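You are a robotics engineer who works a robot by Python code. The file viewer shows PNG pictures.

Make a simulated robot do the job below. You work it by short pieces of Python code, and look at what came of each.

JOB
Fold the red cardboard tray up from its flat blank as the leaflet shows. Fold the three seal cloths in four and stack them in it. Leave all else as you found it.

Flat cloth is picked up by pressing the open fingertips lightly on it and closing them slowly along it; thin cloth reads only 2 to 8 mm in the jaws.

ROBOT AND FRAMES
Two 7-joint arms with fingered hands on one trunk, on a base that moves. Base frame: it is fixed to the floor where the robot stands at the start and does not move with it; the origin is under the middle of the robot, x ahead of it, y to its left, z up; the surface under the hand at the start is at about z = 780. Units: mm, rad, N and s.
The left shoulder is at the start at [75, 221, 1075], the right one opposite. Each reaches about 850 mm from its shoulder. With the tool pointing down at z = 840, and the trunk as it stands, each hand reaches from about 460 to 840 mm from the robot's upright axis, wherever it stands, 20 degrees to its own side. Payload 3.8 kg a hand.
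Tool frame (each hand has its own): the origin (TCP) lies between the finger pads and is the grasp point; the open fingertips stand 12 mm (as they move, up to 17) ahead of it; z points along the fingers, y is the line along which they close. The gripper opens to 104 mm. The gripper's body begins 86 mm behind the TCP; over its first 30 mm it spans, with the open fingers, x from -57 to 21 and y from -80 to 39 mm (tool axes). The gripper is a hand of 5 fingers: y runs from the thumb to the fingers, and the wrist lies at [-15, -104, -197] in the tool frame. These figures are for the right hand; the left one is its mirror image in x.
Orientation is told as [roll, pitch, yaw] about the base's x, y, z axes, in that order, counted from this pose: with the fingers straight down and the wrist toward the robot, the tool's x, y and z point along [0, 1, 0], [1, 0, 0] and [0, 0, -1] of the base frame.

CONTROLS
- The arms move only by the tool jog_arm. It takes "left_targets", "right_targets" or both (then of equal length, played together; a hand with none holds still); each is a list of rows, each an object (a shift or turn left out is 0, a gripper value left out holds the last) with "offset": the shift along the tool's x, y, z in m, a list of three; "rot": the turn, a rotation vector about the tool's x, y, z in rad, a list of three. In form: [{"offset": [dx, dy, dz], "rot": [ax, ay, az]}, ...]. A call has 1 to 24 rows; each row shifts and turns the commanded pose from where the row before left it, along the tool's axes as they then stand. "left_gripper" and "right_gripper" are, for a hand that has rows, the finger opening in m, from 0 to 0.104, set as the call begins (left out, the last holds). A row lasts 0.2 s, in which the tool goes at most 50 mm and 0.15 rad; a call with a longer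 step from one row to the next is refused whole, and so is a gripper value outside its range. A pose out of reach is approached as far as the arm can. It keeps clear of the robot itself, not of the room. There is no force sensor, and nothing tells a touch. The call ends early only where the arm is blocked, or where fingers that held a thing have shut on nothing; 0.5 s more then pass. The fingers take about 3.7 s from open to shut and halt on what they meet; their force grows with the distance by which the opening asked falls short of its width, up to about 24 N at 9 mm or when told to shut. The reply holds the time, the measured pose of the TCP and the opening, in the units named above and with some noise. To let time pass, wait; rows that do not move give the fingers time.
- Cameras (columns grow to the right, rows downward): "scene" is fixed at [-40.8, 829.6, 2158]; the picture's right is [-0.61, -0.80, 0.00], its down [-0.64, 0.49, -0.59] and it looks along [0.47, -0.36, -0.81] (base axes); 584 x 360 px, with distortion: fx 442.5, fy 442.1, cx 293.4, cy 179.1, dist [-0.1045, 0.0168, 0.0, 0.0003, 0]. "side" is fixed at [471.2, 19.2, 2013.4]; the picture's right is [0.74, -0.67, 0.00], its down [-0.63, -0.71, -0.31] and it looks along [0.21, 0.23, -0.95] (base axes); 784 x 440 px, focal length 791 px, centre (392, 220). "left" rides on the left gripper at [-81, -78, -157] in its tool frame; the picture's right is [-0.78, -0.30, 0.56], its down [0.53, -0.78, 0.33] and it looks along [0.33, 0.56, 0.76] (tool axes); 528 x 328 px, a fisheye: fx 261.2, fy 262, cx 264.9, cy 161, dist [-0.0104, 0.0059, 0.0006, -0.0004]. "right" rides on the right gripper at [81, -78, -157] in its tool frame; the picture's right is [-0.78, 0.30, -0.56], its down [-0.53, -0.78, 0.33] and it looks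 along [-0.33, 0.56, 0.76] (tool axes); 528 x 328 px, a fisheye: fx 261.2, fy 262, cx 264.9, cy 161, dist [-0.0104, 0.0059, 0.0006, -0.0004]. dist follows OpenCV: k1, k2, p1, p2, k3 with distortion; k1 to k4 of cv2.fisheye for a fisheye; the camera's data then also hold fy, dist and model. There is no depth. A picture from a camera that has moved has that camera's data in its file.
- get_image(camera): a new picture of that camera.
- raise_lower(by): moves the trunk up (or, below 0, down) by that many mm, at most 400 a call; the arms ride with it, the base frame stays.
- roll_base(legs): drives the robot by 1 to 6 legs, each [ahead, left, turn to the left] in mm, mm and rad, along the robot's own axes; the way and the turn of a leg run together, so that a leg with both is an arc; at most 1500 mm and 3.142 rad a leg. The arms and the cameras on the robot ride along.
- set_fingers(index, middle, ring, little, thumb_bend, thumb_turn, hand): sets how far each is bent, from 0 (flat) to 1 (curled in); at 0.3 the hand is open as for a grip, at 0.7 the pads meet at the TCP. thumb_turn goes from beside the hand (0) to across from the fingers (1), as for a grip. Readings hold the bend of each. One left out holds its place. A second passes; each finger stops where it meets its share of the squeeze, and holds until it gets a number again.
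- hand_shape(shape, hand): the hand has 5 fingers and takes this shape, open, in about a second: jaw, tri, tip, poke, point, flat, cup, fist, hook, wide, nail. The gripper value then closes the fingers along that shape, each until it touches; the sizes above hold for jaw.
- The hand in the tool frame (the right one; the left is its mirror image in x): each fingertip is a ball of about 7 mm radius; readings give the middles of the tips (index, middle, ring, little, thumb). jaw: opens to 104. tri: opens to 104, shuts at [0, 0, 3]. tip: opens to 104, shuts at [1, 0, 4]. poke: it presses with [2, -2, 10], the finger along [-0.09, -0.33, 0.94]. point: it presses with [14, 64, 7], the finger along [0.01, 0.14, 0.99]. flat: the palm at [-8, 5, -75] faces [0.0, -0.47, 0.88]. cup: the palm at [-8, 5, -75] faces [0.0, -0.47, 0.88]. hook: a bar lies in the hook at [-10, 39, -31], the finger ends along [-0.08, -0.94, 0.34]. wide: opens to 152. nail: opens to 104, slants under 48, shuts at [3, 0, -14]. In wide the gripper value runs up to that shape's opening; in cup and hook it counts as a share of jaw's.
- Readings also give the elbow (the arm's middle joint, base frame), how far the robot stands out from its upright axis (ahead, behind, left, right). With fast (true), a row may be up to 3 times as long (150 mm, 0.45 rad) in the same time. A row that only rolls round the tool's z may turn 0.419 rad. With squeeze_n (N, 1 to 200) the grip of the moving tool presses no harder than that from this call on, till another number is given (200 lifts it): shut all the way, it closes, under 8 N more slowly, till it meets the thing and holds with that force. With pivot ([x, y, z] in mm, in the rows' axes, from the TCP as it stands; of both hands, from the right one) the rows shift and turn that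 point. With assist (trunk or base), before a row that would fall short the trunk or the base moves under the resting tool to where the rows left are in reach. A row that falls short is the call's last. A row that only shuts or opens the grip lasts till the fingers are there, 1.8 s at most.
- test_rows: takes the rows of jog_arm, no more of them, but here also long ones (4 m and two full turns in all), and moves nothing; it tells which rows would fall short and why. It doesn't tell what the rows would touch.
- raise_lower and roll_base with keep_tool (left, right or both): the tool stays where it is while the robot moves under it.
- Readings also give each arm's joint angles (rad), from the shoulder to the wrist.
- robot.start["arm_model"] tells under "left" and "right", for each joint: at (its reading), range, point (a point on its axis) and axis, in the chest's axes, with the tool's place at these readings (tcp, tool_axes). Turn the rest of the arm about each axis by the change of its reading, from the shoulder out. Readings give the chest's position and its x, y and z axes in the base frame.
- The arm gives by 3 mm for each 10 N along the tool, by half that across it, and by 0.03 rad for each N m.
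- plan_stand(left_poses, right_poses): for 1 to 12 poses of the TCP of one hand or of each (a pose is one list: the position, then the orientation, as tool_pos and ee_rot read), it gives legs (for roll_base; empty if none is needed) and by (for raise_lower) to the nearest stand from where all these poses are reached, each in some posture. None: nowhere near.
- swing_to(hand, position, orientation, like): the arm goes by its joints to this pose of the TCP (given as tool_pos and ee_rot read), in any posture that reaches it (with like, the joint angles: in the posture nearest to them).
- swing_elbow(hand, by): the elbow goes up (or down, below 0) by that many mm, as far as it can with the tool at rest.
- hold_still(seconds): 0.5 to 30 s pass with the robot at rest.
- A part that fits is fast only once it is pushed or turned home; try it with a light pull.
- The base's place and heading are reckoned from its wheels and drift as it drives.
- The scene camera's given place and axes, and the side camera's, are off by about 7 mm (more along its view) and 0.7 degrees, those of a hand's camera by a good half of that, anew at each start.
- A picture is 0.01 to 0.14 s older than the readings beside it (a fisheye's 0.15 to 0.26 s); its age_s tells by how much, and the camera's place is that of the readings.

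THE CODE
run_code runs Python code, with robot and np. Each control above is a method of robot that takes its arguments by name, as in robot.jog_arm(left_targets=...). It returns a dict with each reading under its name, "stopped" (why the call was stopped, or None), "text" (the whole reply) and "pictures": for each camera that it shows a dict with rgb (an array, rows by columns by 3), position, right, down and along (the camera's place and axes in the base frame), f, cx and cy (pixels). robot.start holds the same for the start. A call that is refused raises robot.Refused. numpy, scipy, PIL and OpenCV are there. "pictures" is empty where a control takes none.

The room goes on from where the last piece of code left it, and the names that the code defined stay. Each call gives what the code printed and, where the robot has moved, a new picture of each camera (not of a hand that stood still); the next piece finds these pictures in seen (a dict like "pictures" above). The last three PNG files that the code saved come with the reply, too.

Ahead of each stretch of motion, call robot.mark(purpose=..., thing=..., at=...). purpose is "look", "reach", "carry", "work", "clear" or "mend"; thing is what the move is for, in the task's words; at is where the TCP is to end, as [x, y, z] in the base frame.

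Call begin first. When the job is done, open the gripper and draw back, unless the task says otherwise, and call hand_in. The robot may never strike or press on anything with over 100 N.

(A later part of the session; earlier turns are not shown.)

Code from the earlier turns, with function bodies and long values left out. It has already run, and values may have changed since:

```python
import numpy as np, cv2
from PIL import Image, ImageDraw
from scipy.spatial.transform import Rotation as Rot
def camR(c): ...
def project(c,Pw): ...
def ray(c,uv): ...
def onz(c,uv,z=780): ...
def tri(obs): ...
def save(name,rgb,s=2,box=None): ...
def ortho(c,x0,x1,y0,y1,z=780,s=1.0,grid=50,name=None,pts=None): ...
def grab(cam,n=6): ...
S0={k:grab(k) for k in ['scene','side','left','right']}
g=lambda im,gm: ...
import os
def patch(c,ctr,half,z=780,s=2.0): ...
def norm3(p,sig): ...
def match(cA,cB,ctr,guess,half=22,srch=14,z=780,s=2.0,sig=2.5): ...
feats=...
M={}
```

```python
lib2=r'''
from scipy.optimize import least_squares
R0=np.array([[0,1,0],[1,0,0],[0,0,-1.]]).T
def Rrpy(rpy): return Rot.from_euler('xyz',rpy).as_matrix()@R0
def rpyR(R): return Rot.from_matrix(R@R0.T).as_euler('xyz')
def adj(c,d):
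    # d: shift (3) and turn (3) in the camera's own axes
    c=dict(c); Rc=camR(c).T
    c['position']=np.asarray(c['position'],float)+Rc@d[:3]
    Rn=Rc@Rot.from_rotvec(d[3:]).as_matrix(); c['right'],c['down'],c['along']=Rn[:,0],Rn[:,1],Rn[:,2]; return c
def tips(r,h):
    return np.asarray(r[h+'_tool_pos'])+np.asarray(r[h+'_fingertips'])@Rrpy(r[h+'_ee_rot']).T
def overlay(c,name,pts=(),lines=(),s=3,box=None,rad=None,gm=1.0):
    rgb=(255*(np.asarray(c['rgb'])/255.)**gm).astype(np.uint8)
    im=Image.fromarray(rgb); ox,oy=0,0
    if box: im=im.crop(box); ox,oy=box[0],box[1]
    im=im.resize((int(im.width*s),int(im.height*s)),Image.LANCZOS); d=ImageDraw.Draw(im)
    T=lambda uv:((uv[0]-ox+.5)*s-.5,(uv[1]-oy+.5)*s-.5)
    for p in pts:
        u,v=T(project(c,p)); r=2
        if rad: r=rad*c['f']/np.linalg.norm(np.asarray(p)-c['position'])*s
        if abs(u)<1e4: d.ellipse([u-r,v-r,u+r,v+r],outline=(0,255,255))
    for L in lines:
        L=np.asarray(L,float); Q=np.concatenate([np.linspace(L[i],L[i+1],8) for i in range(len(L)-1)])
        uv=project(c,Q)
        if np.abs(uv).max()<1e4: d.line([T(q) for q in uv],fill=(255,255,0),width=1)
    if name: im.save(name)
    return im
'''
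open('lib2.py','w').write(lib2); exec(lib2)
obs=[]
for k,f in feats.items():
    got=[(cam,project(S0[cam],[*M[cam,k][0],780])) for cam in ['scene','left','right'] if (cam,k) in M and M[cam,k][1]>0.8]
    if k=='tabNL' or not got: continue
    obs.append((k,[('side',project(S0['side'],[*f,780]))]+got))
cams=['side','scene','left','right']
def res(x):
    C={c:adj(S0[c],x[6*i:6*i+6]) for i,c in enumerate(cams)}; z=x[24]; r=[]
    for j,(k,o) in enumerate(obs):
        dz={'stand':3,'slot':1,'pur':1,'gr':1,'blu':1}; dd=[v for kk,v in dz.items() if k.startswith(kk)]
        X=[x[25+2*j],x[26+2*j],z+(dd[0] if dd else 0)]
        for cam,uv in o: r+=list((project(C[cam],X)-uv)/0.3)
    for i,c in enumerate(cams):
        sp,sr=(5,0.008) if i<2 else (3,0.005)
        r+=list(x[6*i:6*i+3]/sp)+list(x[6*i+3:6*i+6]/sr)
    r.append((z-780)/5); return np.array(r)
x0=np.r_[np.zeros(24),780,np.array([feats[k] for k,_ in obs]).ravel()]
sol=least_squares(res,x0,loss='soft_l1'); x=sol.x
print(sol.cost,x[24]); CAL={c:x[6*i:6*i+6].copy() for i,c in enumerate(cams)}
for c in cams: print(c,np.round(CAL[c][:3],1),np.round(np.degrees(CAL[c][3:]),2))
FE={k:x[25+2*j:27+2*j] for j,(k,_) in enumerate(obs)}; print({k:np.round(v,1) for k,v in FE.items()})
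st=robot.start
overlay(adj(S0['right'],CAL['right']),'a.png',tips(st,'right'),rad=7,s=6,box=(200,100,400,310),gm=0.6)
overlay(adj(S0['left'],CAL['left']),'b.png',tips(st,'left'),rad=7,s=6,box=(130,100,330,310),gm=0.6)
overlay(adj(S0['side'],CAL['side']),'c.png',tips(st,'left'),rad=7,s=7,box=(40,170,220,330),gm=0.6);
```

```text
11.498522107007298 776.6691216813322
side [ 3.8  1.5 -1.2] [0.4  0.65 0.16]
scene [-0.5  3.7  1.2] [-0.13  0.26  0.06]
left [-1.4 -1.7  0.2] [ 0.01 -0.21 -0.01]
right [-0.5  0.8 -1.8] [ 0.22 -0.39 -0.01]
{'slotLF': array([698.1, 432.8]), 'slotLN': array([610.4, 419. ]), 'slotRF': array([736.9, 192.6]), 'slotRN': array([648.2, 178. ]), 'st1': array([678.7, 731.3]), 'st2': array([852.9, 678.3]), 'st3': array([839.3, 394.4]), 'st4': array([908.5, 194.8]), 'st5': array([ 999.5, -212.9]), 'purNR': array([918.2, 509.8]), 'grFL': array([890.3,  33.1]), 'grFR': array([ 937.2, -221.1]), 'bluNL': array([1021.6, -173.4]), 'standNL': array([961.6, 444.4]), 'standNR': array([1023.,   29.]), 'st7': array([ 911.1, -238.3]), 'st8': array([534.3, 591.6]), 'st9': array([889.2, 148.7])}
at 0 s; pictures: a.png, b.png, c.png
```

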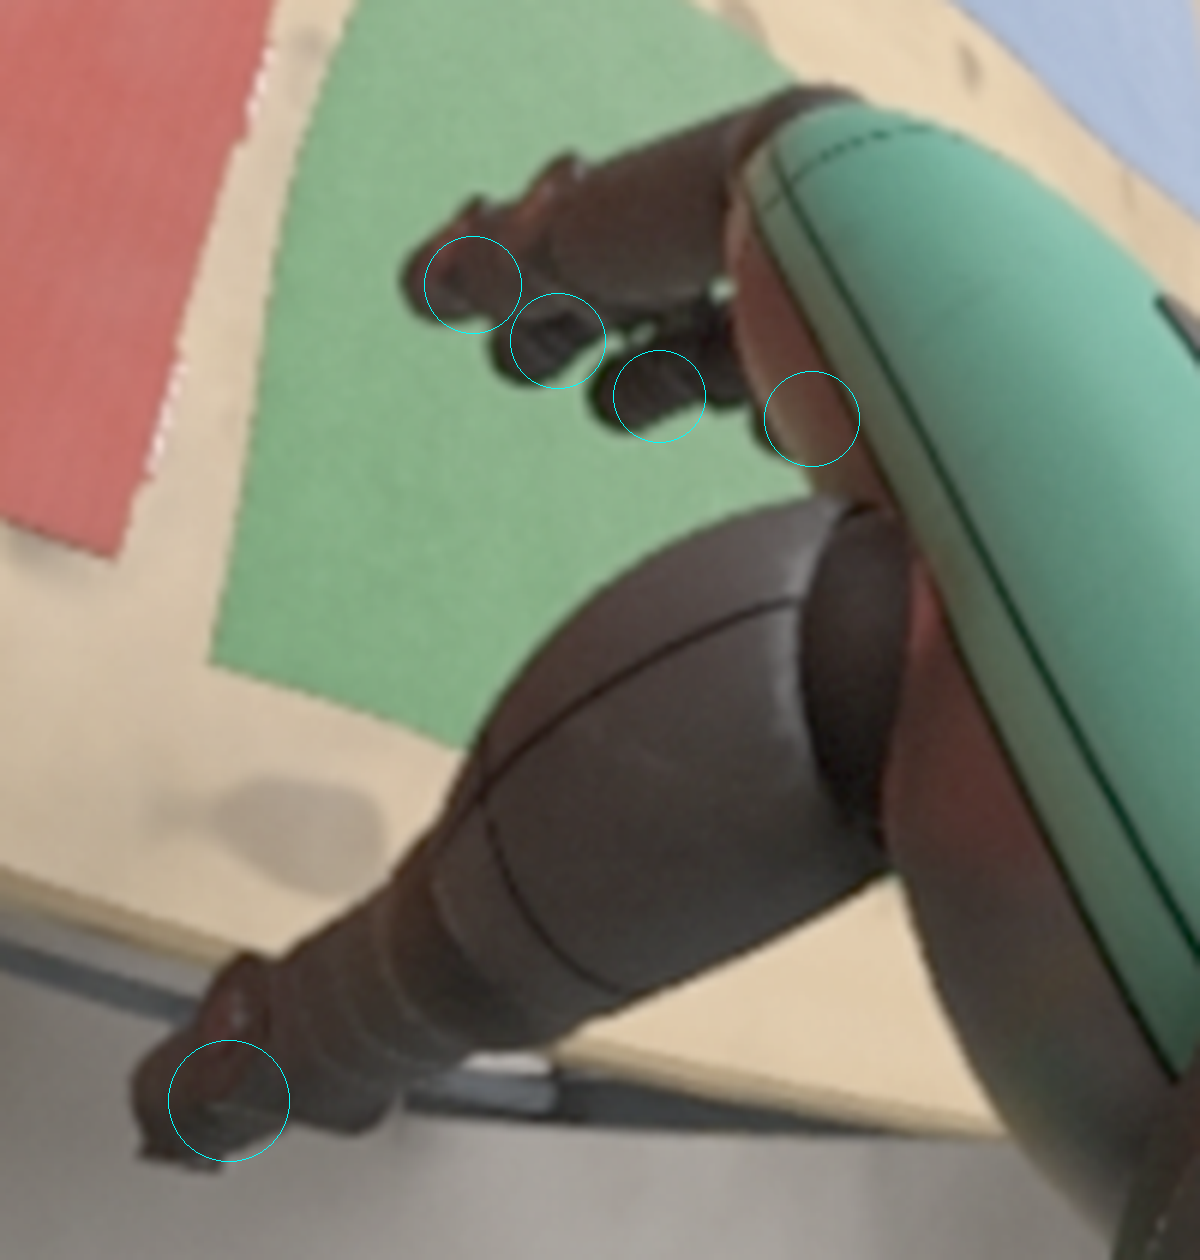

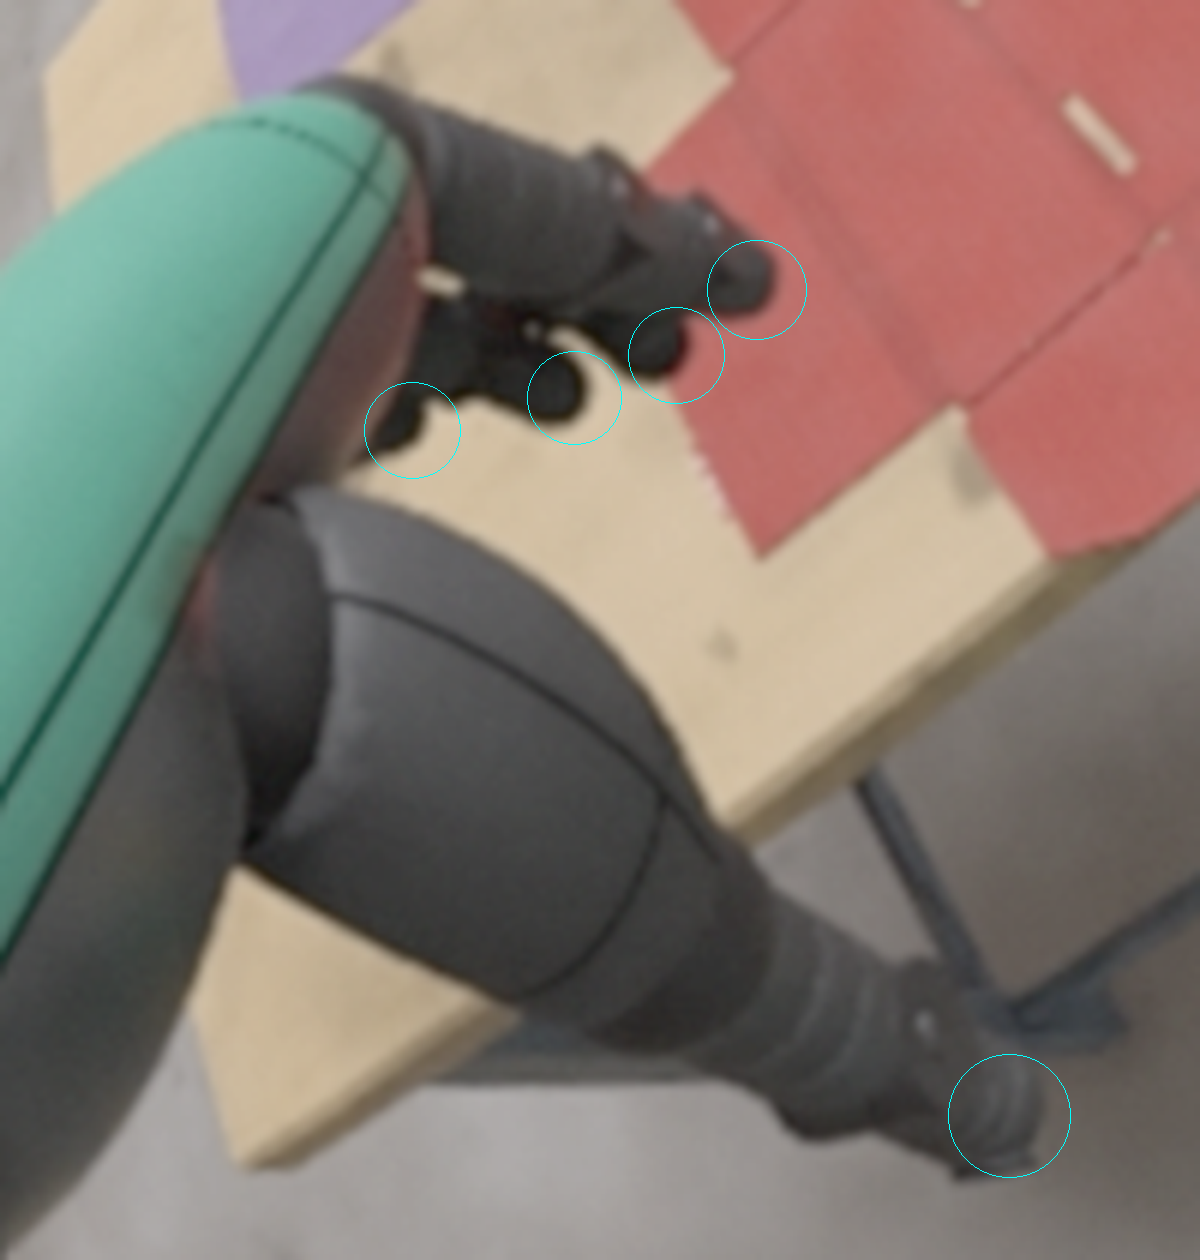

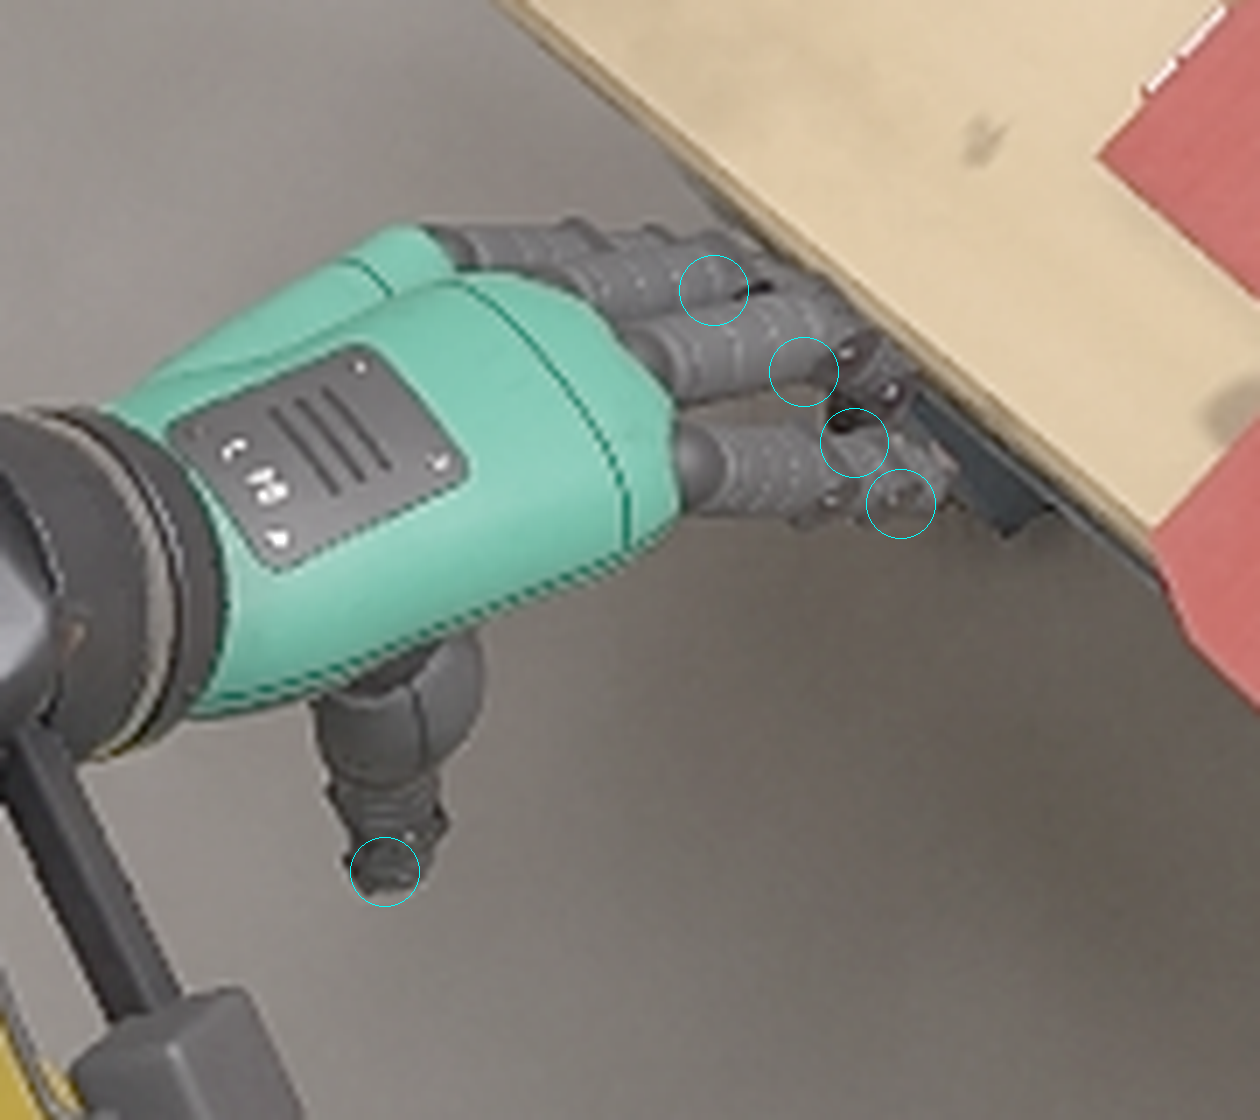

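```python
C0={c:adj(S0[c],CAL[c]) for c in cams}
ZT=776.7
corn={'EL_far':(686,598),'EL_near':(532,574),'ER_far':(776,49),'earLF':(758,535),'earLFi':(710,527),'earRF':(824,132),'earRFi':(775,126),'earLN':(535,497),'earRN':(598,95),'earRNo':(549,88),'ELk':(701,524),'ERk':(608,99),'wallFR':(828,213),'wallFL':(788,460)}
for k,f in corn.items():
    uv=project(S0['side'],[*f,780]); out=[]
    for cam in ['scene','left','right']:
        X=onz(C0['side'],uv,ZT); u2=project(C0[cam],X); h,w=S0[cam]['rgb'].shape[:2]
        if not(8<u2[0]<w-8 and 8<u2[1]<h-8): continue
        p,sc=match(C0['side'],C0[cam],X[:2],(0,0),half=10,srch=16,z=ZT,sig=2)
        if p is None or sc<0.85: continue
        Y,e=tri([(C0['side'],uv),(C0[cam],project(C0[cam],[*p,ZT]))])
        out.append((cam,np.round(Y-[0,0,ZT],1).tolist(),np.round(e[1],2),round(float(sc),2)))
    print(k,out)
```

```text
EL_far [('scene', [706.1, 591.9, 2.3], np.float64(0.2), 0.96)]
EL_near [('scene', [551.6, 568.2, 2.1], np.float64(0.16), 0.97), ('left', [552.1, 569.6, 0.5], np.float64(0.06), 0.98)]
ER_far [('scene', [794.3, 41.0, 0.1], np.float64(0.14), 0.96), ('right', [794.4, 41.5, 1.4], np.float64(0.14), 0.99)]
earLF [('scene', [778.2, 529.0, 1.4], np.float64(0.24), 0.96), ('left', [778.9, 529.3, 1.7], np.float64(0.1), 0.96)]
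earLFi [('scene', [730.3, 521.2, 2.0], np.float64(0.08), 0.95), ('left', [729.1, 519.1, 9.0], np.float64(0.21), 0.92)]
earRF [('scene', [843.0, 124.2, 0.3], np.float64(0.15), 0.96), ('right', [843.2, 124.9, 1.6], np.float64(0.18), 0.99)]
earRFi [('scene', [794.3, 118.7, -1.5], np.float64(0.09), 0.94), ('right', [794.1, 119.0, 0.3], np.float64(0.13), 0.96)]
earLN [('scene', [553.9, 490.9, 2.4], np.float64(0.23), 0.91), ('left', [554.8, 493.0, -0.6], np.float64(0.17), 0.87)]
earRN [('scene', [615.5, 88.5, 0.1], np.float64(0.08), 0.95), ('left', [614.7, 88.1, 0.6], np.float64(0.5), 0.93), ('right', [616.6, 88.7, -6.6], np.float64(0.5), 0.95)]
earRNo [('scene', [567.1, 82.3, -5.3], np.float64(0.14), 0.9), ('left', [565.6, 81.6, -3.5], np.float64(0.57), 0.87), ('right', [567.9, 82.3, -13.4], np.float64(0.76), 0.9)]
ELk [('scene', [720.9, 518.3, 0.7], np.float64(0.25), 0.94), ('left', [721.9, 519.5, 0.0], np.float64(0.1), 0.9)]
ERk [('scene', [625.8, 92.6, 0.8], np.float64(0.09), 0.94), ('left', [624.7, 92.0, 1.9], np.float64(0.46), 0.91), ('right', [626.1, 92.3, -2.5], np.float64(0.58), 0.92)]
wallFR [('scene', [848.0, 205.9, -0.6], np.float64(0.11), 0.95), ('right', [847.9, 206.0, 1.1], np.float64(0.14), 0.98)]
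wallFL [('scene', [807.4, 452.9, 3.5], np.float64(0.25), 0.95), ('left', [808.7, 453.7, 1.3], np.float64(0.3), 0.95)]
at 0 s; pictures: none, as the robot has not moved
```

```python
print(tri([(C0['scene'],(196.2,122.2)),(C0['side'],(468.5,-0.5))]))
print(tri([(C0['scene'],(281.5,65.2)),(C0['side'],(702,160.5))]))
print(tri([(C0['scene'],(185,146.2)),(C0['side'],(494,21))]))
print(onz(C0['side'],[[690,159]],ZT+3))
print(onz(C0['scene'],np.array([[208,632],[557,1046],[1369,291],[1014,90]])/3-0.33,ZT))
lib3=r'''
AM=robot.start['arm_model']
AMa={h:dict(at=np.array(AM[h]['at']),rng=np.array(AM[h]['range']),pt=np.array(AM[h]['point'],float),ax=np.array(AM[h]['axis'],float)/np.linalg.norm(AM[h]['axis'],axis=1)[:,None],tcp=np.array(AM[h]['tcp'],float),R=Rot.from_matrix(np.array(AM[h]['tool_axes']).T).as_matrix()) for h in ('left','right')}
def rod(a,t):
    K=np.array([[0,-a[2],a[1]],[a[2],0,-a[0]],[-a[1],a[0],0]]); return np.eye(3)+np.sin(t)*K+(1-np.cos(t))*K@K
def fk(h,q,ch):
    m=AMa[h]; R=ch[1].copy(); t=ch[0].copy(); pts=[]; axs=[]
    for i in range(7):
        pts.append(R@m['pt'][i]+t); axs.append(R@m['ax'][i])
        Ri=rod(m['ax'][i],q[i]-m['at'][i]); t=t+R@(m['pt'][i]-Ri@m['pt'][i]); R=R@Ri
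    return R@m['tcp']+t,R@m['R'],np.array(pts),np.array(axs)
def chest(r): return (np.array(r['chest position'],float),Rot.from_matrix(np.array(r['chest axes'],float).T).as_matrix())
def ik(h,p,R,q0,ch,it=60,pull=0.05):
    m=AMa[h]; q=np.array(q0,float); lo,hi=m['rng'][:,0]+0.03,m['rng'][:,1]-0.03; mid=(lo+hi)/2; hw=(hi-lo)/2
    for k in range(it):
        P_,R_,pts,axs=fk(h,q,ch); e=np.r_[(p-P_)/300,Rot.from_matrix(R@R_.T).as_rotvec()]
        J=np.vstack([np.cross(axs,P_-pts).T/300,axs.T])
        if np.linalg.norm(e)<1e-4 and k>3: break
        Jp=J.T@np.linalg.inv(J@J.T+0.002*np.eye(6)); dq=Jp@e
        if k<it-15: dq+=(np.eye(7)-np.linalg.pinv(J)@J)@(-pull*((q-mid)/hw)**5*4)
        n=np.abs(dq).max(); q=np.clip(q+dq*min(1,0.3/(n+1e-9)),lo,hi)
    P_,R_,pts,axs=fk(h,q,ch)
    return q,np.linalg.norm(p-P_),np.linalg.norm(Rot.from_matrix(R@R_.T).as_rotvec()),np.minimum(q-m['rng'][:,0],m['rng'][:,1]-q).min(),pts
'''
open('lib3.py','w').write(lib3); exec(lib3)
for h in ('left','right'):
    p,R,pts,_=fk(h,st[h+'_joint angles'],chest(st)); print(p,rpyR(R),np.round(pts,0))
```

```text
(array([1026.53072377,  440.28792535, 1007.39554489]), [0.7843278063877568, 1.871262818827492])
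(array([1065.25845648,   35.47503749, 1038.13538646]), [0.14234067820706645, 0.47720777742433956])
(array([1148.19974732,  469.21837233,  785.39090996]), [0.038226436458422046, 0.11464044216637971])
[1209.57676446   56.86164938  779.7       ]
[[1150.14888921  974.35729654  776.7       ]
 [ 444.5129055   869.75752957  776.7       ]
 [ 672.18869998 -658.19880843  776.7       ]
 [1378.45287647 -555.79930849  776.7       ]]
[408.44978883 451.73965909 985.36116789] [-0.00044395  0.00594847 -0.0082808 ] [[  75.  152. 1076.]
 [  75.  221. 1075.]
 [  65.  298. 1035.]
 [  67.  489.  957.]
 [ 149.  501. 1027.]
 [ 305.  468. 1183.]
 [ 338.  467. 1139.]]
[594.60421296  15.83402015 900.34353518] [-0.00319044  0.00067691 -0.00547249] [[  75. -152. 1076.]
 [  74. -221. 1076.]
 [ 141. -218. 1018.]
 [ 310. -194.  903.]
 [ 384. -130.  953.]
 [ 490.    2. 1098.]
 [ 523.    2. 1054.]]
at 0 s; pictures: none, as the robot has not moved
```

```python
TH=np.radians(8.5); U=np.array([np.cos(TH),np.sin(TH),0]); V=np.array([-np.sin(TH),np.cos(TH),0]); Z=np.array([0,0,1.])
T0=np.array([444.5,869.8,0]) # near-left table corner
bc=np.array([1179,263,782.]); bup=-U*0.5+Z*0.866; bn=U*0.866+Z*0.5
G=np.array([bc+V*a+bup*b for a in np.linspace(-205,205,9) for b in np.linspace(8,290,7)])
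masks={}
poly={'right':[(262,135),(330,108),(400,140),(450,200),(528,205),(528,328),(215,328),(215,265),(290,190),(262,160)],'left':[(265,140),(190,108),(125,140),(70,200),(0,205),(0,328),(310,328),(310,265),(230,190),(265,160)]}
for h in poly:
    m=np.ones((328,528),np.uint8); cv2.fillPoly(m,[np.array(poly[h])],0); m[S0[h]['rgb'].sum(2)<12]=0; masks[h]=cv2.erode(m,np.ones((7,7),np.uint8))
def Rz(a): return Rot.from_euler('z',a).as_matrix()
def tabdist(p):
    d=np.asarray(p)[:2]-T0[:2]; u=d@U[:2]; v=d@V[:2]
    return np.hypot(max(-u,u-714,0),max(v,-1545-v,0))
out=[]
for h in ('left','right'):
  for X in range(1300,1900,30):
    for Y in range(200,1500,40):
        if tabdist((X,Y))<420: continue
        for hd in np.radians(np.arange(-200,-40,6)):
            Rb=Rz(hd); Gl=(G-[X,Y,0])@Rb
            cp=S0[h]['position']; d=cp-Gl; dist=np.linalg.norm(d,axis=1); ci=(d@(Rb.T@bn))/dist
            if dist.mean()>700: continue
            uv=np.round(project(S0[h],Gl)).astype(int); ok=(uv[:,0]>2)&(uv[:,0]<525)&(uv[:,1]>2)&(uv[:,1]<325)
            vis=np.zeros(len(G)); vis[ok]=masks[h][uv[ok,1],uv[ok,0]]
            if vis.mean()>0.8: out.append((round(vis.mean(),2),round(float((dist/261/np.clip(ci,.05,1)).mean()),2),h,X,Y,round(np.degrees(hd))))
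out.sort(key=lambda t:(-t[0]+0.1*t[1])); print(*out[:12],sep='\n')
```

```text
(np.float64(0.89), 2.96, 'right', 1870, 1040, -122)
(np.float64(0.92), 3.32, 'right', 1690, 1200, -110)
(np.float64(0.9), 3.12, 'right', 1690, 1160, -110)
(np.float64(0.87), 2.84, 'right', 1870, 1000, -122)
(np.float64(0.89), 3.06, 'right', 1660, 1160, -110)
(np.float64(0.9), 3.19, 'right', 1720, 1160, -110)
(np.float64(0.87), 2.93, 'right', 1780, 1080, -116)
(np.float64(0.89), 3.15, 'right', 1540, 1200, -104)
(np.float64(0.86), 2.87, 'right', 1660, 1120, -110)
(np.float64(0.87), 3.01, 'right', 1810, 1080, -116)
(np.float64(0.86), 2.94, 'right', 1690, 1120, -110)
(np.float64(0.83), 2.64, 'right', 1840, 960, -122)
at 0 s; pictures: none, as the robot has not moved
```

```python
def camtool(h,r=st,c=None):
    c=c or r['pictures'][h]; Rt=Rrpy(r[h+'_ee_rot']); return Rt.T@(c['position']-np.array(r[h+'_tool_pos'])),Rt.T@camR(c).T
CT={h:camtool(h) for h in ('left','right')}; print(CT)
def handcam(h,p,R):
    c={k:v for k,v in S0[h].items()}; c['position']=p+R@CT[h][0]; Rc=R@CT[h][1]; c['right'],c['down'],c['along']=Rc.T; return c
def moved(ch,X,Y,hd): return (Rz(hd)@ch[0]+[X,Y,0],Rz(hd)@ch[1])
rng=np.random.default_rng(0); ch0=chest(st); best=[]
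for h in ('right','left'):
  q00=np.array(st[h+'_joint angles'])
  def score(v):
    X,Y,hd=v[:3]; q=v[3:]
    if tabdist((X,Y))<430 or (q<AMa[h]['rng'][:,0]+.15).any() or (q>AMa[h]['rng'][:,1]-.15).any(): return 1e3,None
    p,R,pts,_=fk(h,q,moved(ch0,X,Y,hd)); c=handcam(h,p,R)
    d=c['position']-G; dist=np.linalg.norm(d,axis=1); ci=d@bn/dist
    uv=np.round(project(c,G)).astype(int); ok=(uv[:,0]>2)&(uv[:,0]<525)&(uv[:,1]>2)&(uv[:,1]<325)
    vis=np.zeros(len(G)); vis[ok]=masks[h][uv[ok,1],uv[ok,0]]
    rs=(dist/261/np.clip(ci,.05,1)).mean(); clr=(p-bc)@bn
    s=(1-vis.mean())*12+rs*1.5+0.25*np.abs(q-q00).sum()+((X-1400)+(1400-Y))/1000+max(0,150-clr)/20+max(0,900-p[2])/20
    return s,(vis.mean(),rs,p,rpyR(R))
  for t in range(3):
    v=np.r_[1650,900,np.radians(-115),q00]; s,_=score(v)
    for k in range(5000):
        w=v+rng.normal(size=10)*np.r_[30,40,.08,[.12]*7]*(rng.random(10)<.4)*(1 if k<3500 else .3)
        s2,_=score(w)
        if s2<s+0.15*(1-k/5000)*rng.exponential(): v,s=w,s2
    print(h,round(s,2),np.round(v[:2]),np.round(np.degrees(v[2])),np.round(v[3:]-q00,2),score(v)[1]); best.append((s,h,v))
```

```text
{'left': (array([ -80.64473309,  -78.32291864, -156.91034841]), array([[-0.77760758,  0.53366184,  0.33257132],
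       [-0.29559338, -0.77709595,  0.55570213],
       [ 0.5548849 ,  0.33368963,  0.76193103]])), 'right': (array([  81.3706459 ,  -78.33365497, -157.03055908]), array([[-0.77503397, -0.53580682, -0.33502519],
       [ 0.29705145, -0.77692921,  0.55514528],
       [-0.55772915,  0.33076025,  0.76132987]]))}
right 5.34 [1729.  994.] -136.0 [ 0.09 -0.06 -0.28  0.06  0.24  0.69  0.89] (np.float64(1.0), np.float64(2.684981616264253), array([1528.76295814,  438.70028578, 1016.87373048]), array([ 0.98698153, -0.11766913, -2.37745838]))
right 3.72 [1598.  899.] -117.0 [ 0.75  0.08 -0.63 -0.53 -0.02  0.05 -0.3 ] (np.float64(1.0), np.float64(1.6232188502196354), array([1193.27066933,  315.88741288, 1104.31264926]), array([-0.98505949, -0.31102497, -1.96211158]))
right 3.89 [1677. 1026.] -85.0 [-0.1   0.63  0.13  0.01 -0.96  0.02 -0.13] (np.float64(1.0), np.float64(1.8311871001925415), array([1263.46381313,  400.41477326, 1011.0085772 ]), array([-0.86218556, -0.77871067, -2.16894221]))
left 3.55 [1583. 1005.] -160.0 [ 0.    0.05 -0.02 -0.5  -0.11  0.57  0.01] (np.float64(1.0), np.float64(1.7728730086399593), array([1330.58326096,  242.10299651, 1002.72811153]), array([-0.22736449, -0.35707835, -2.34150373]))
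left 3.8 [1602.  877.] -164.0 [ 0.41 -0.03 -0.13 -0.51 -0.17  0.11 -0.  ] (np.float64(1.0), np.float64(1.8201230019683081), array([1322.32662924,  177.25218738, 1024.47438521]), array([-0.31686301, -0.16058206, -2.45765085]))
left 3.7 [1601.  890.] -174.0 [ 0.11 -0.    0.04 -0.18  0.    0.45 -1.28] (np.float64(1.0), np.float64(1.6456938370403207), array([1170.98906206,  292.33873973, 1094.36851222]), array([ 0.98253409, -0.11246719,  2.44110776]))
at 0 s; pictures: none, as the robot has not moved
```

```python
def twist(p0,p1):
    th=p1[2]-p0[2]; d=(Rz(-p0[2])@np.r_[np.subtract(p1[:2],p0[:2]),0])[:2]
    if abs(th)<1e-6: return [float(d[0]),float(d[1]),0.]
    Vm=np.array([[np.sin(th),-(1-np.cos(th))],[1-np.cos(th),np.sin(th)]])/th
    a=np.linalg.solve(Vm,d); return [float(a[0]),float(a[1]),float(th)]
def follow(p0,leg,n=12):
    out=[]
    for s in np.linspace(0,1,n):
        th=leg[2]*s
        Vm=np.eye(2) if abs(th)<1e-6 else np.array([[np.sin(th),-(1-np.cos(th))],[1-np.cos(th),np.sin(th)]])/th
        out.append(np.r_[np.array(p0[:2])+(Rz(p0[2])@np.r_[Vm@np.array(leg[:2])*s,0])[:2],p0[2]+th])
    return out
W=[(0,0,0),(-10,820,0),(400,1340,np.radians(-81.5)),(1080,1440,np.radians(-81.5)),(1615,930,np.radians(-160))]
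legs=[twist(W[i],W[i+1]) for i in range(4)]; print(np.round(legs,2))
path=sum([follow(W[i],legs[i]) for i in range(4)],[]); print(min(tabdist(p) for p in path))
ortho(C0['side'],-600,2200,-400,2400,z=0,s=0.4,grid=200,name='a.png',pts=path);
```

```text
[[-10.   820.     0.  ]
 [-31.42 720.82  -1.42]
 [  1.61 687.31   0.  ]
 [178.38 780.14  -1.37]]
419.61836665647957
at 0 s; pictures: a.png
```

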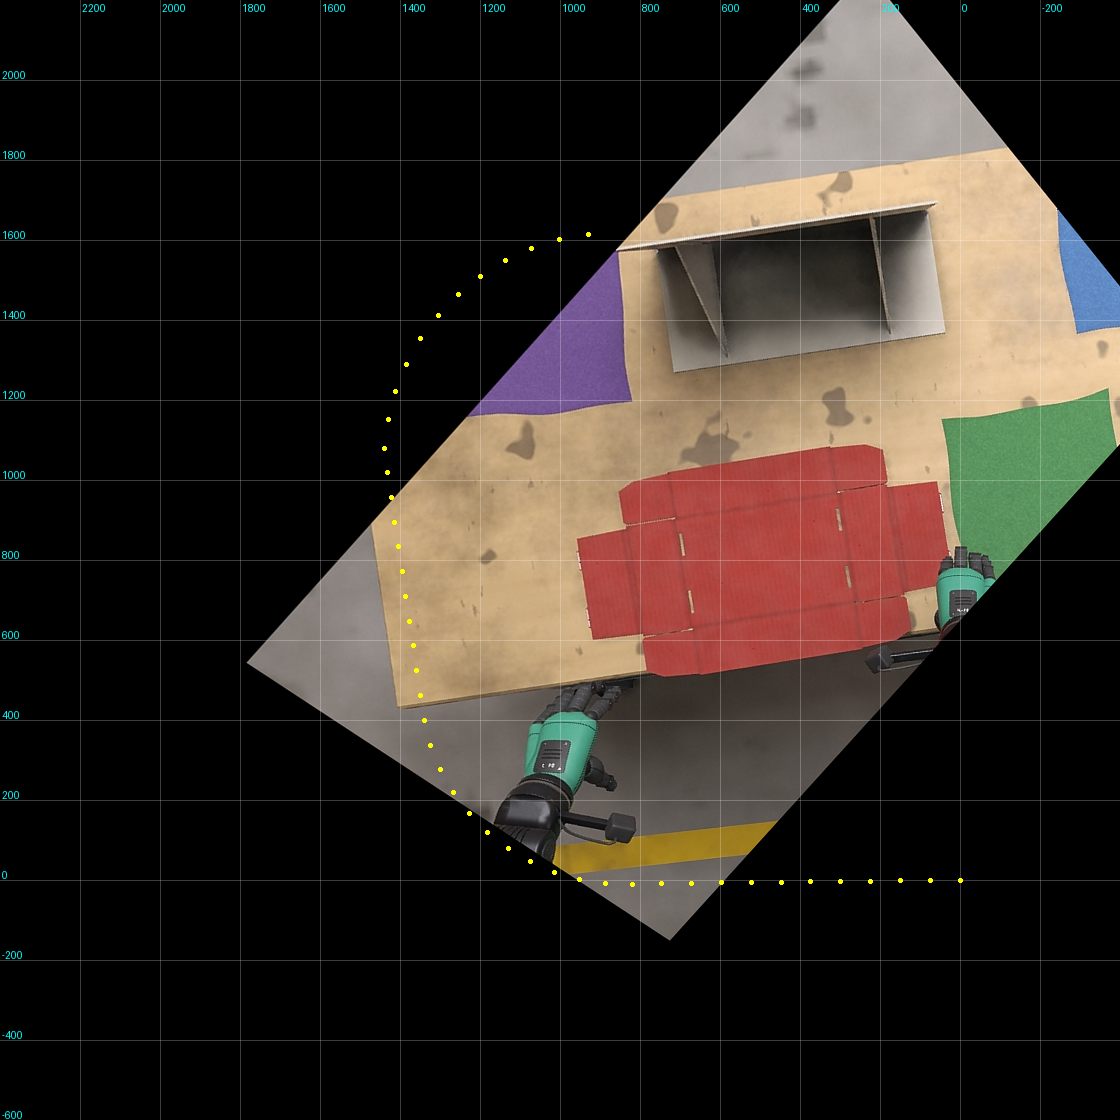

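```python
LOG=[]
def show(r,full=False):
    global last
    last=r; LOG.append({k:v for k,v in r.items() if k not in('pictures','text')})
    if full: print(r['text'])
    else:
        print('stopped:',r.get('stopped'),'t',r.get('clock'),'base',r.get('robot x, y, heading'))
        for h in ('left','right'): print(h,r[h+'_tool_pos'],r[h+'_ee_rot'],r[h+'_gripper_width'],r[h+'_joint angles'])
    return r
robot.mark(purpose='look',thing='the leaflet',at=[1330,245,1005])
r=show(robot.roll_base(legs=legs[:3]),True)
```

```text
clock: 13.2
left_tool_pos: [1594.4, 1239.9, 984.7]
left_ee_rot: [-0.002, 0.005, -1.34]
left_gripper_width: 103.7
left_shape: jaw
left_bend: [0.3, 0.3, 0.3, 0.3, 0.3, 0.97]
left_fingertips: [[-6.0, 57.9, 2.3], [10.9, 58.6, 4.5], [27.4, 60.0, 0.2], [43.5, 57.0, -19.0], [-0.5, -58.6, 1.6]]
left_joint angles: [0.009, 1.082, 0.899, 2.124, 1.297, -1.714, 0.148]
left_elbow: [1549.1, 1580.9, 956.9]
right_tool_pos: [1212.9, 956.2, 899.0]
right_ee_rot: [-0.007, 0.003, -1.341]
right_gripper_width: 103.7
right_shape: jaw
right_bend: [0.3, 0.3, 0.3, 0.3, 0.3, 0.97]
right_fingertips: [[5.7, 57.4, 3.1], [-10.7, 58.8, 3.5], [-28.5, 58.9, 0.0], [-42.9, 56.7, -18.9], [-0.2, -59.3, 1.7]]
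right_joint angles: [1.086, -0.035, -0.635, 1.613, 0.096, -1.81, 0.654]
right_elbow: [942.0, 1184.1, 902.9]
trunk travel left (down, up): [-161.0, 295.0]
robot x, y, heading: [1058.1, 1533.8, -1.332]
stands out: [670.0, 350.0, 560.0, 320.0]
chest position: [1067.1, 1496.4, 1084.3]
chest axes: [[0.2285, -0.9469, -0.2262], [0.972, 0.2349, -0.0016], [0.0547, -0.2195, 0.9741]]
cut short: leg 2
at 13 s; pictures: scene, right, left, side
```

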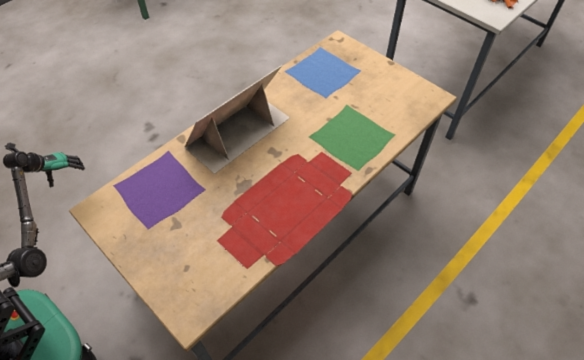

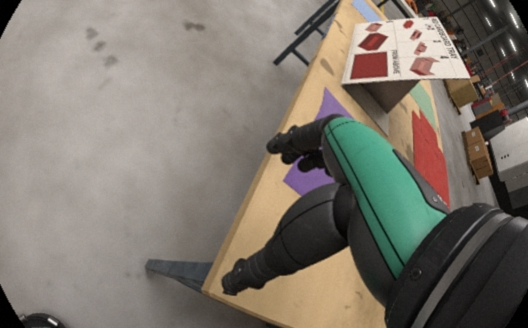

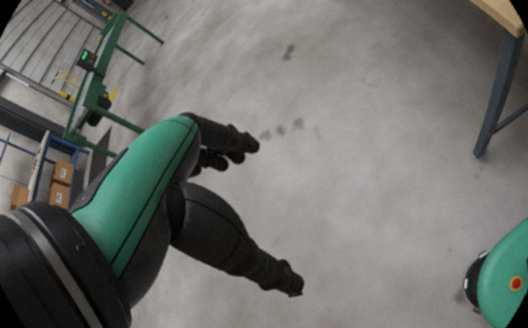

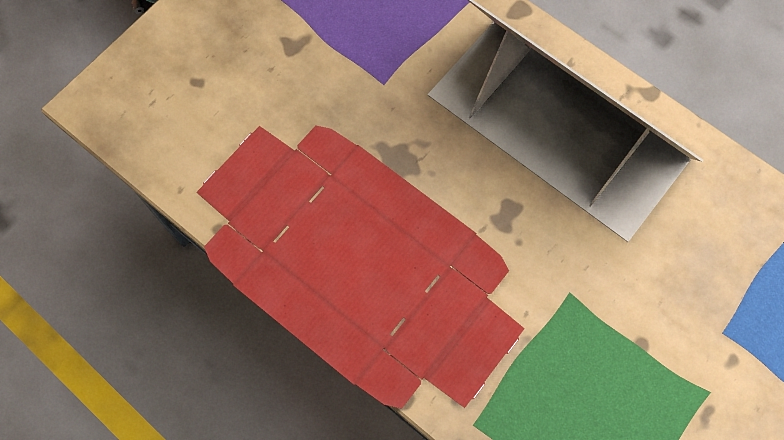

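```python
print(r['stopped'])
S1={k:grab(k) for k in ['scene','side','right']}
save('a.png',np.rot90(S1['right']['rgb'][0:110,320:490],-1),9)
def rect_board(c,corners,name,W=1260,H=891):
    # corners: image px of top-left, top-right, bottom-right, bottom-left of the sheet
    v=ray(c,corners); m=v.mean(0); m/=np.linalg.norm(m); a=np.cross(m,[0,0,1]); a/=np.linalg.norm(a); b=np.cross(m,a); B=np.array([a,b,m])
    q=v@B.T; q=(q[:,:2]/q[:,2:]).astype(np.float32)
    Hm=cv2.getPerspectiveTransform(np.float32([[30,30],[W+30,30],[W+30,H+30],[30,H+30]]),q)
    xx,yy=np.meshgrid(np.arange(W+60),np.arange(H+60)); p=np.stack([xx,yy,np.ones_like(xx)],-1)@Hm.T; p=p/p[...,2:]
    uv=project(c,p@B*500+c['position']).astype(np.float32)
    img=cv2.remap(c['rgb'],uv[...,0],uv[...,1],cv2.INTER_LANCZOS4); Image.fromarray(img).save(name)
rect_board(S1['right'],[(471,77),(437,16.5),(355,24),(341.5,83)],'b.png')
```

```text
None
at 13 s; pictures: a.png, b.png
```

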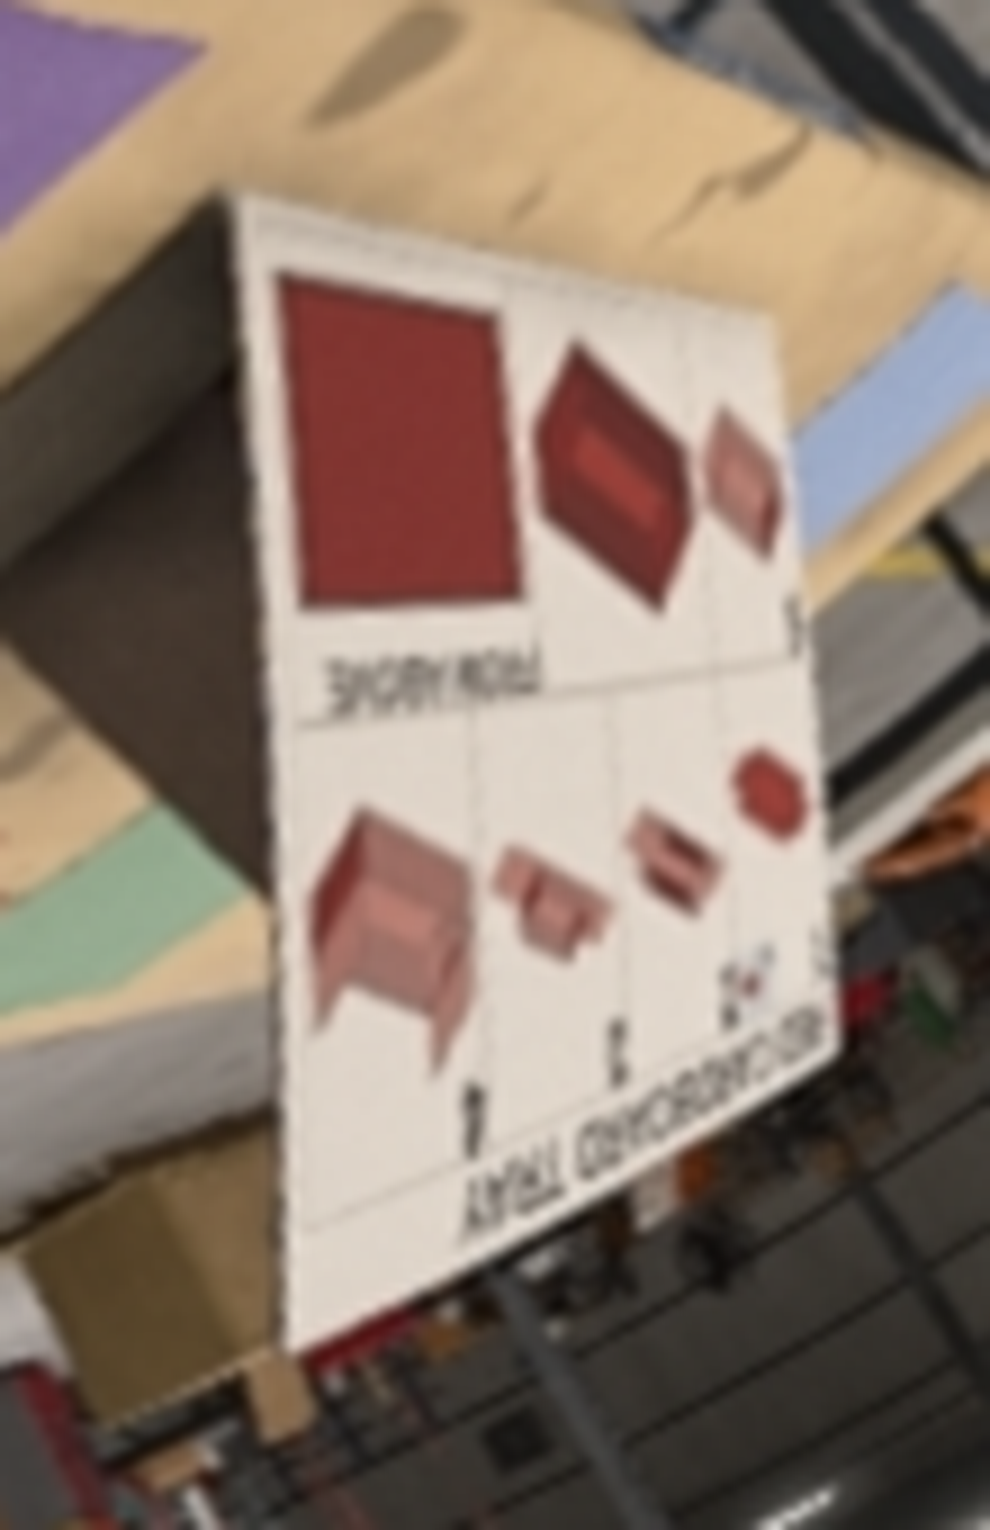

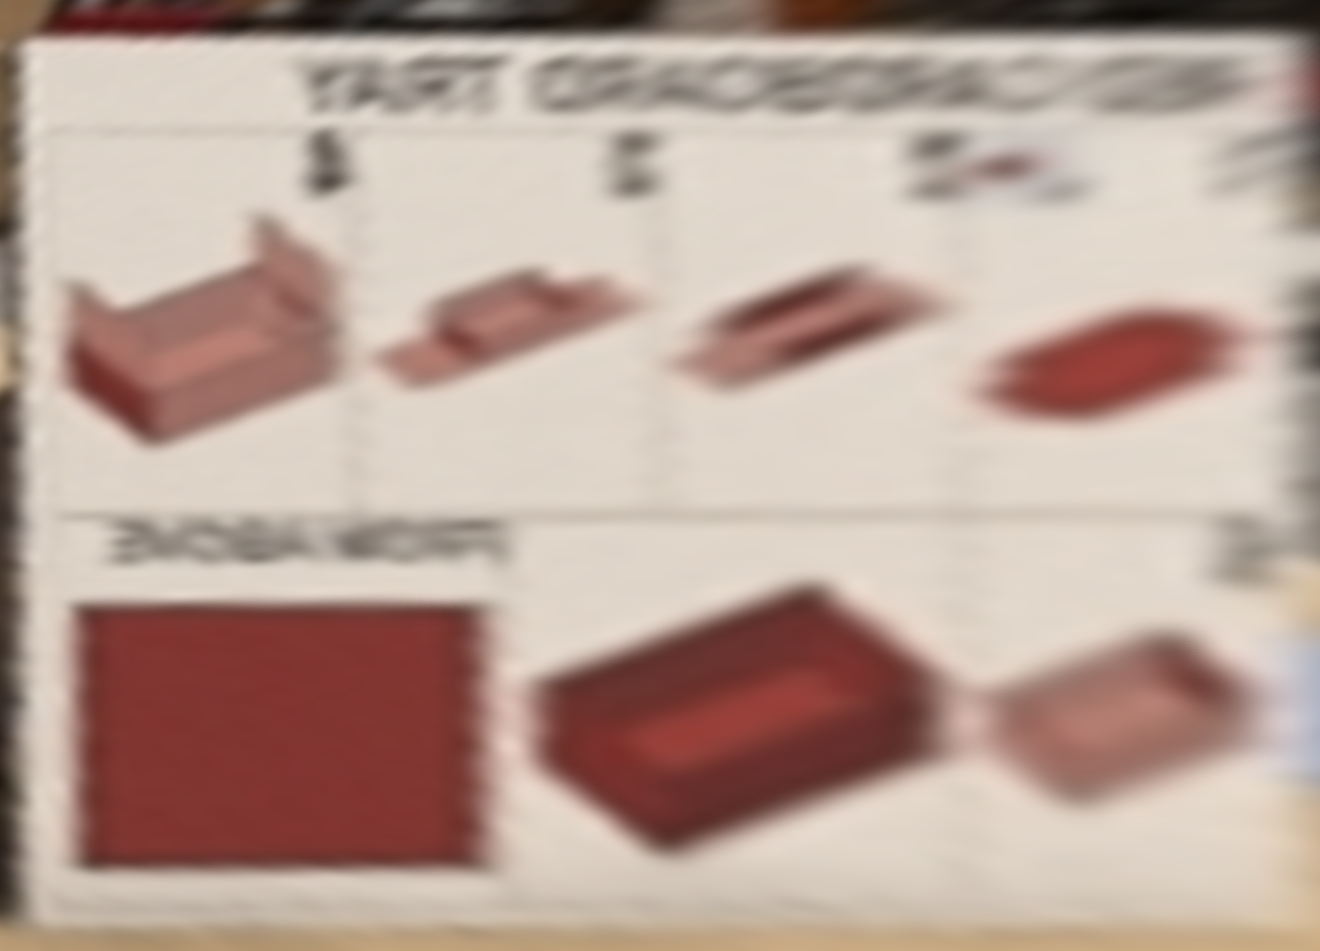

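```python
Gi=np.array([bc+V*a+bup*b for a in (-200,-150,-100,0,100,190) for b in (60,160,255)]); ins=bc+V*-125+bup*250
out=[]
for h in ('right',):
  for X in range(1200,1900,30):
    for Y in range(700,1500,30):
        if tabdist((X,Y))<420: continue
        for hd in np.radians(np.arange(-140,-60,4)):
            Rb=Rz(hd); Gl=(np.vstack([Gi,ins])-[X,Y,0])@Rb
            cp=S0[h]['position']; d=cp-Gl; dist=np.linalg.norm(d,axis=1); ci=(d@(Rb.T@bn))/dist
            uv=np.round(project(S0[h],Gl)).astype(int); ok=(uv[:,0]>2)&(uv[:,0]<525)&(uv[:,1]>2)&(uv[:,1]<325)
            vis=np.zeros(len(Gl)); vis[ok]=masks[h][uv[ok,1],uv[ok,0]]
            if vis[-1] and vis.mean()>0.8: out.append((round(float(vis.mean()),2),round(float((dist/261/np.clip(ci,.05,1))[-1]),2),X,Y,round(np.degrees(hd))))
out.sort(key=lambda t:(-t[0]*2+t[1]+np.hypot(t[2]-1058,t[3]-1534)/250)); print(*out[:12],sep='\n')
```

```text
(0.84, 2.91, 1590, 1030, -112)
(0.84, 3.26, 1560, 1090, -108)
(0.84, 3.11, 1590, 1060, -108)
(0.89, 3.47, 1560, 1120, -108)
(0.84, 2.96, 1620, 1030, -112)
(0.84, 3.3, 1590, 1090, -108)
(0.84, 3.14, 1620, 1060, -112)
(0.84, 3.48, 1560, 1120, -104)
(0.89, 3.49, 1590, 1120, -108)
(0.89, 3.68, 1560, 1150, -104)
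(0.84, 3.02, 1650, 1030, -112)
(0.89, 3.89, 1530, 1180, -104)
at 13 s; pictures: none, as the robot has not moved
```

```python
def basepose(r): return tuple(r['robot x, y, heading'])
leg=twist(basepose(last),(1590,1060,np.radians(-109))); print(leg,min(tabdist(p) for p in follow(basepose(last),leg)))
robot.mark(purpose='look',thing='the leaflet',at=[1410,493,899])
r=show(robot.roll_base(legs=[leg])); print(r['text'][-200:])
S2={k:grab(k) for k in ['scene','right','left']}
save('a.png',np.rot90(S2['right']['rgb'][0:160,250:528],1),6)
```

```text
[454.75430635852024, 560.8805483288983, -0.5704088846738191] 402.99803768891957
stopped: None t 17.8 base [1610.1, 1034.2, -1.906]
left [1899.4, 500.5, 985.0] [0.0, 0.005, -1.915] 103.7 [0.007, 1.082, 0.899, 2.124, 1.297, -1.714, 0.148]
right [1425.1, 469.7, 898.8] [-0.006, 0.004, -1.915] 103.7 [1.086, -0.035, -0.635, 1.613, 0.096, -1.808, 0.654]
10.1, 1034.2, -1.906]
stands out: [670.0, 380.0, 560.0, 300.0]
chest position: [1596.0, 1002.1, 1084.2]
chest axes: [[-0.3222, -0.9192, -0.2265], [0.9437, -0.3307, -0.0006], [-0.0744, -0.2139, 0.974]]
at 18 s; pictures: scene, right, left, side, a.png
```

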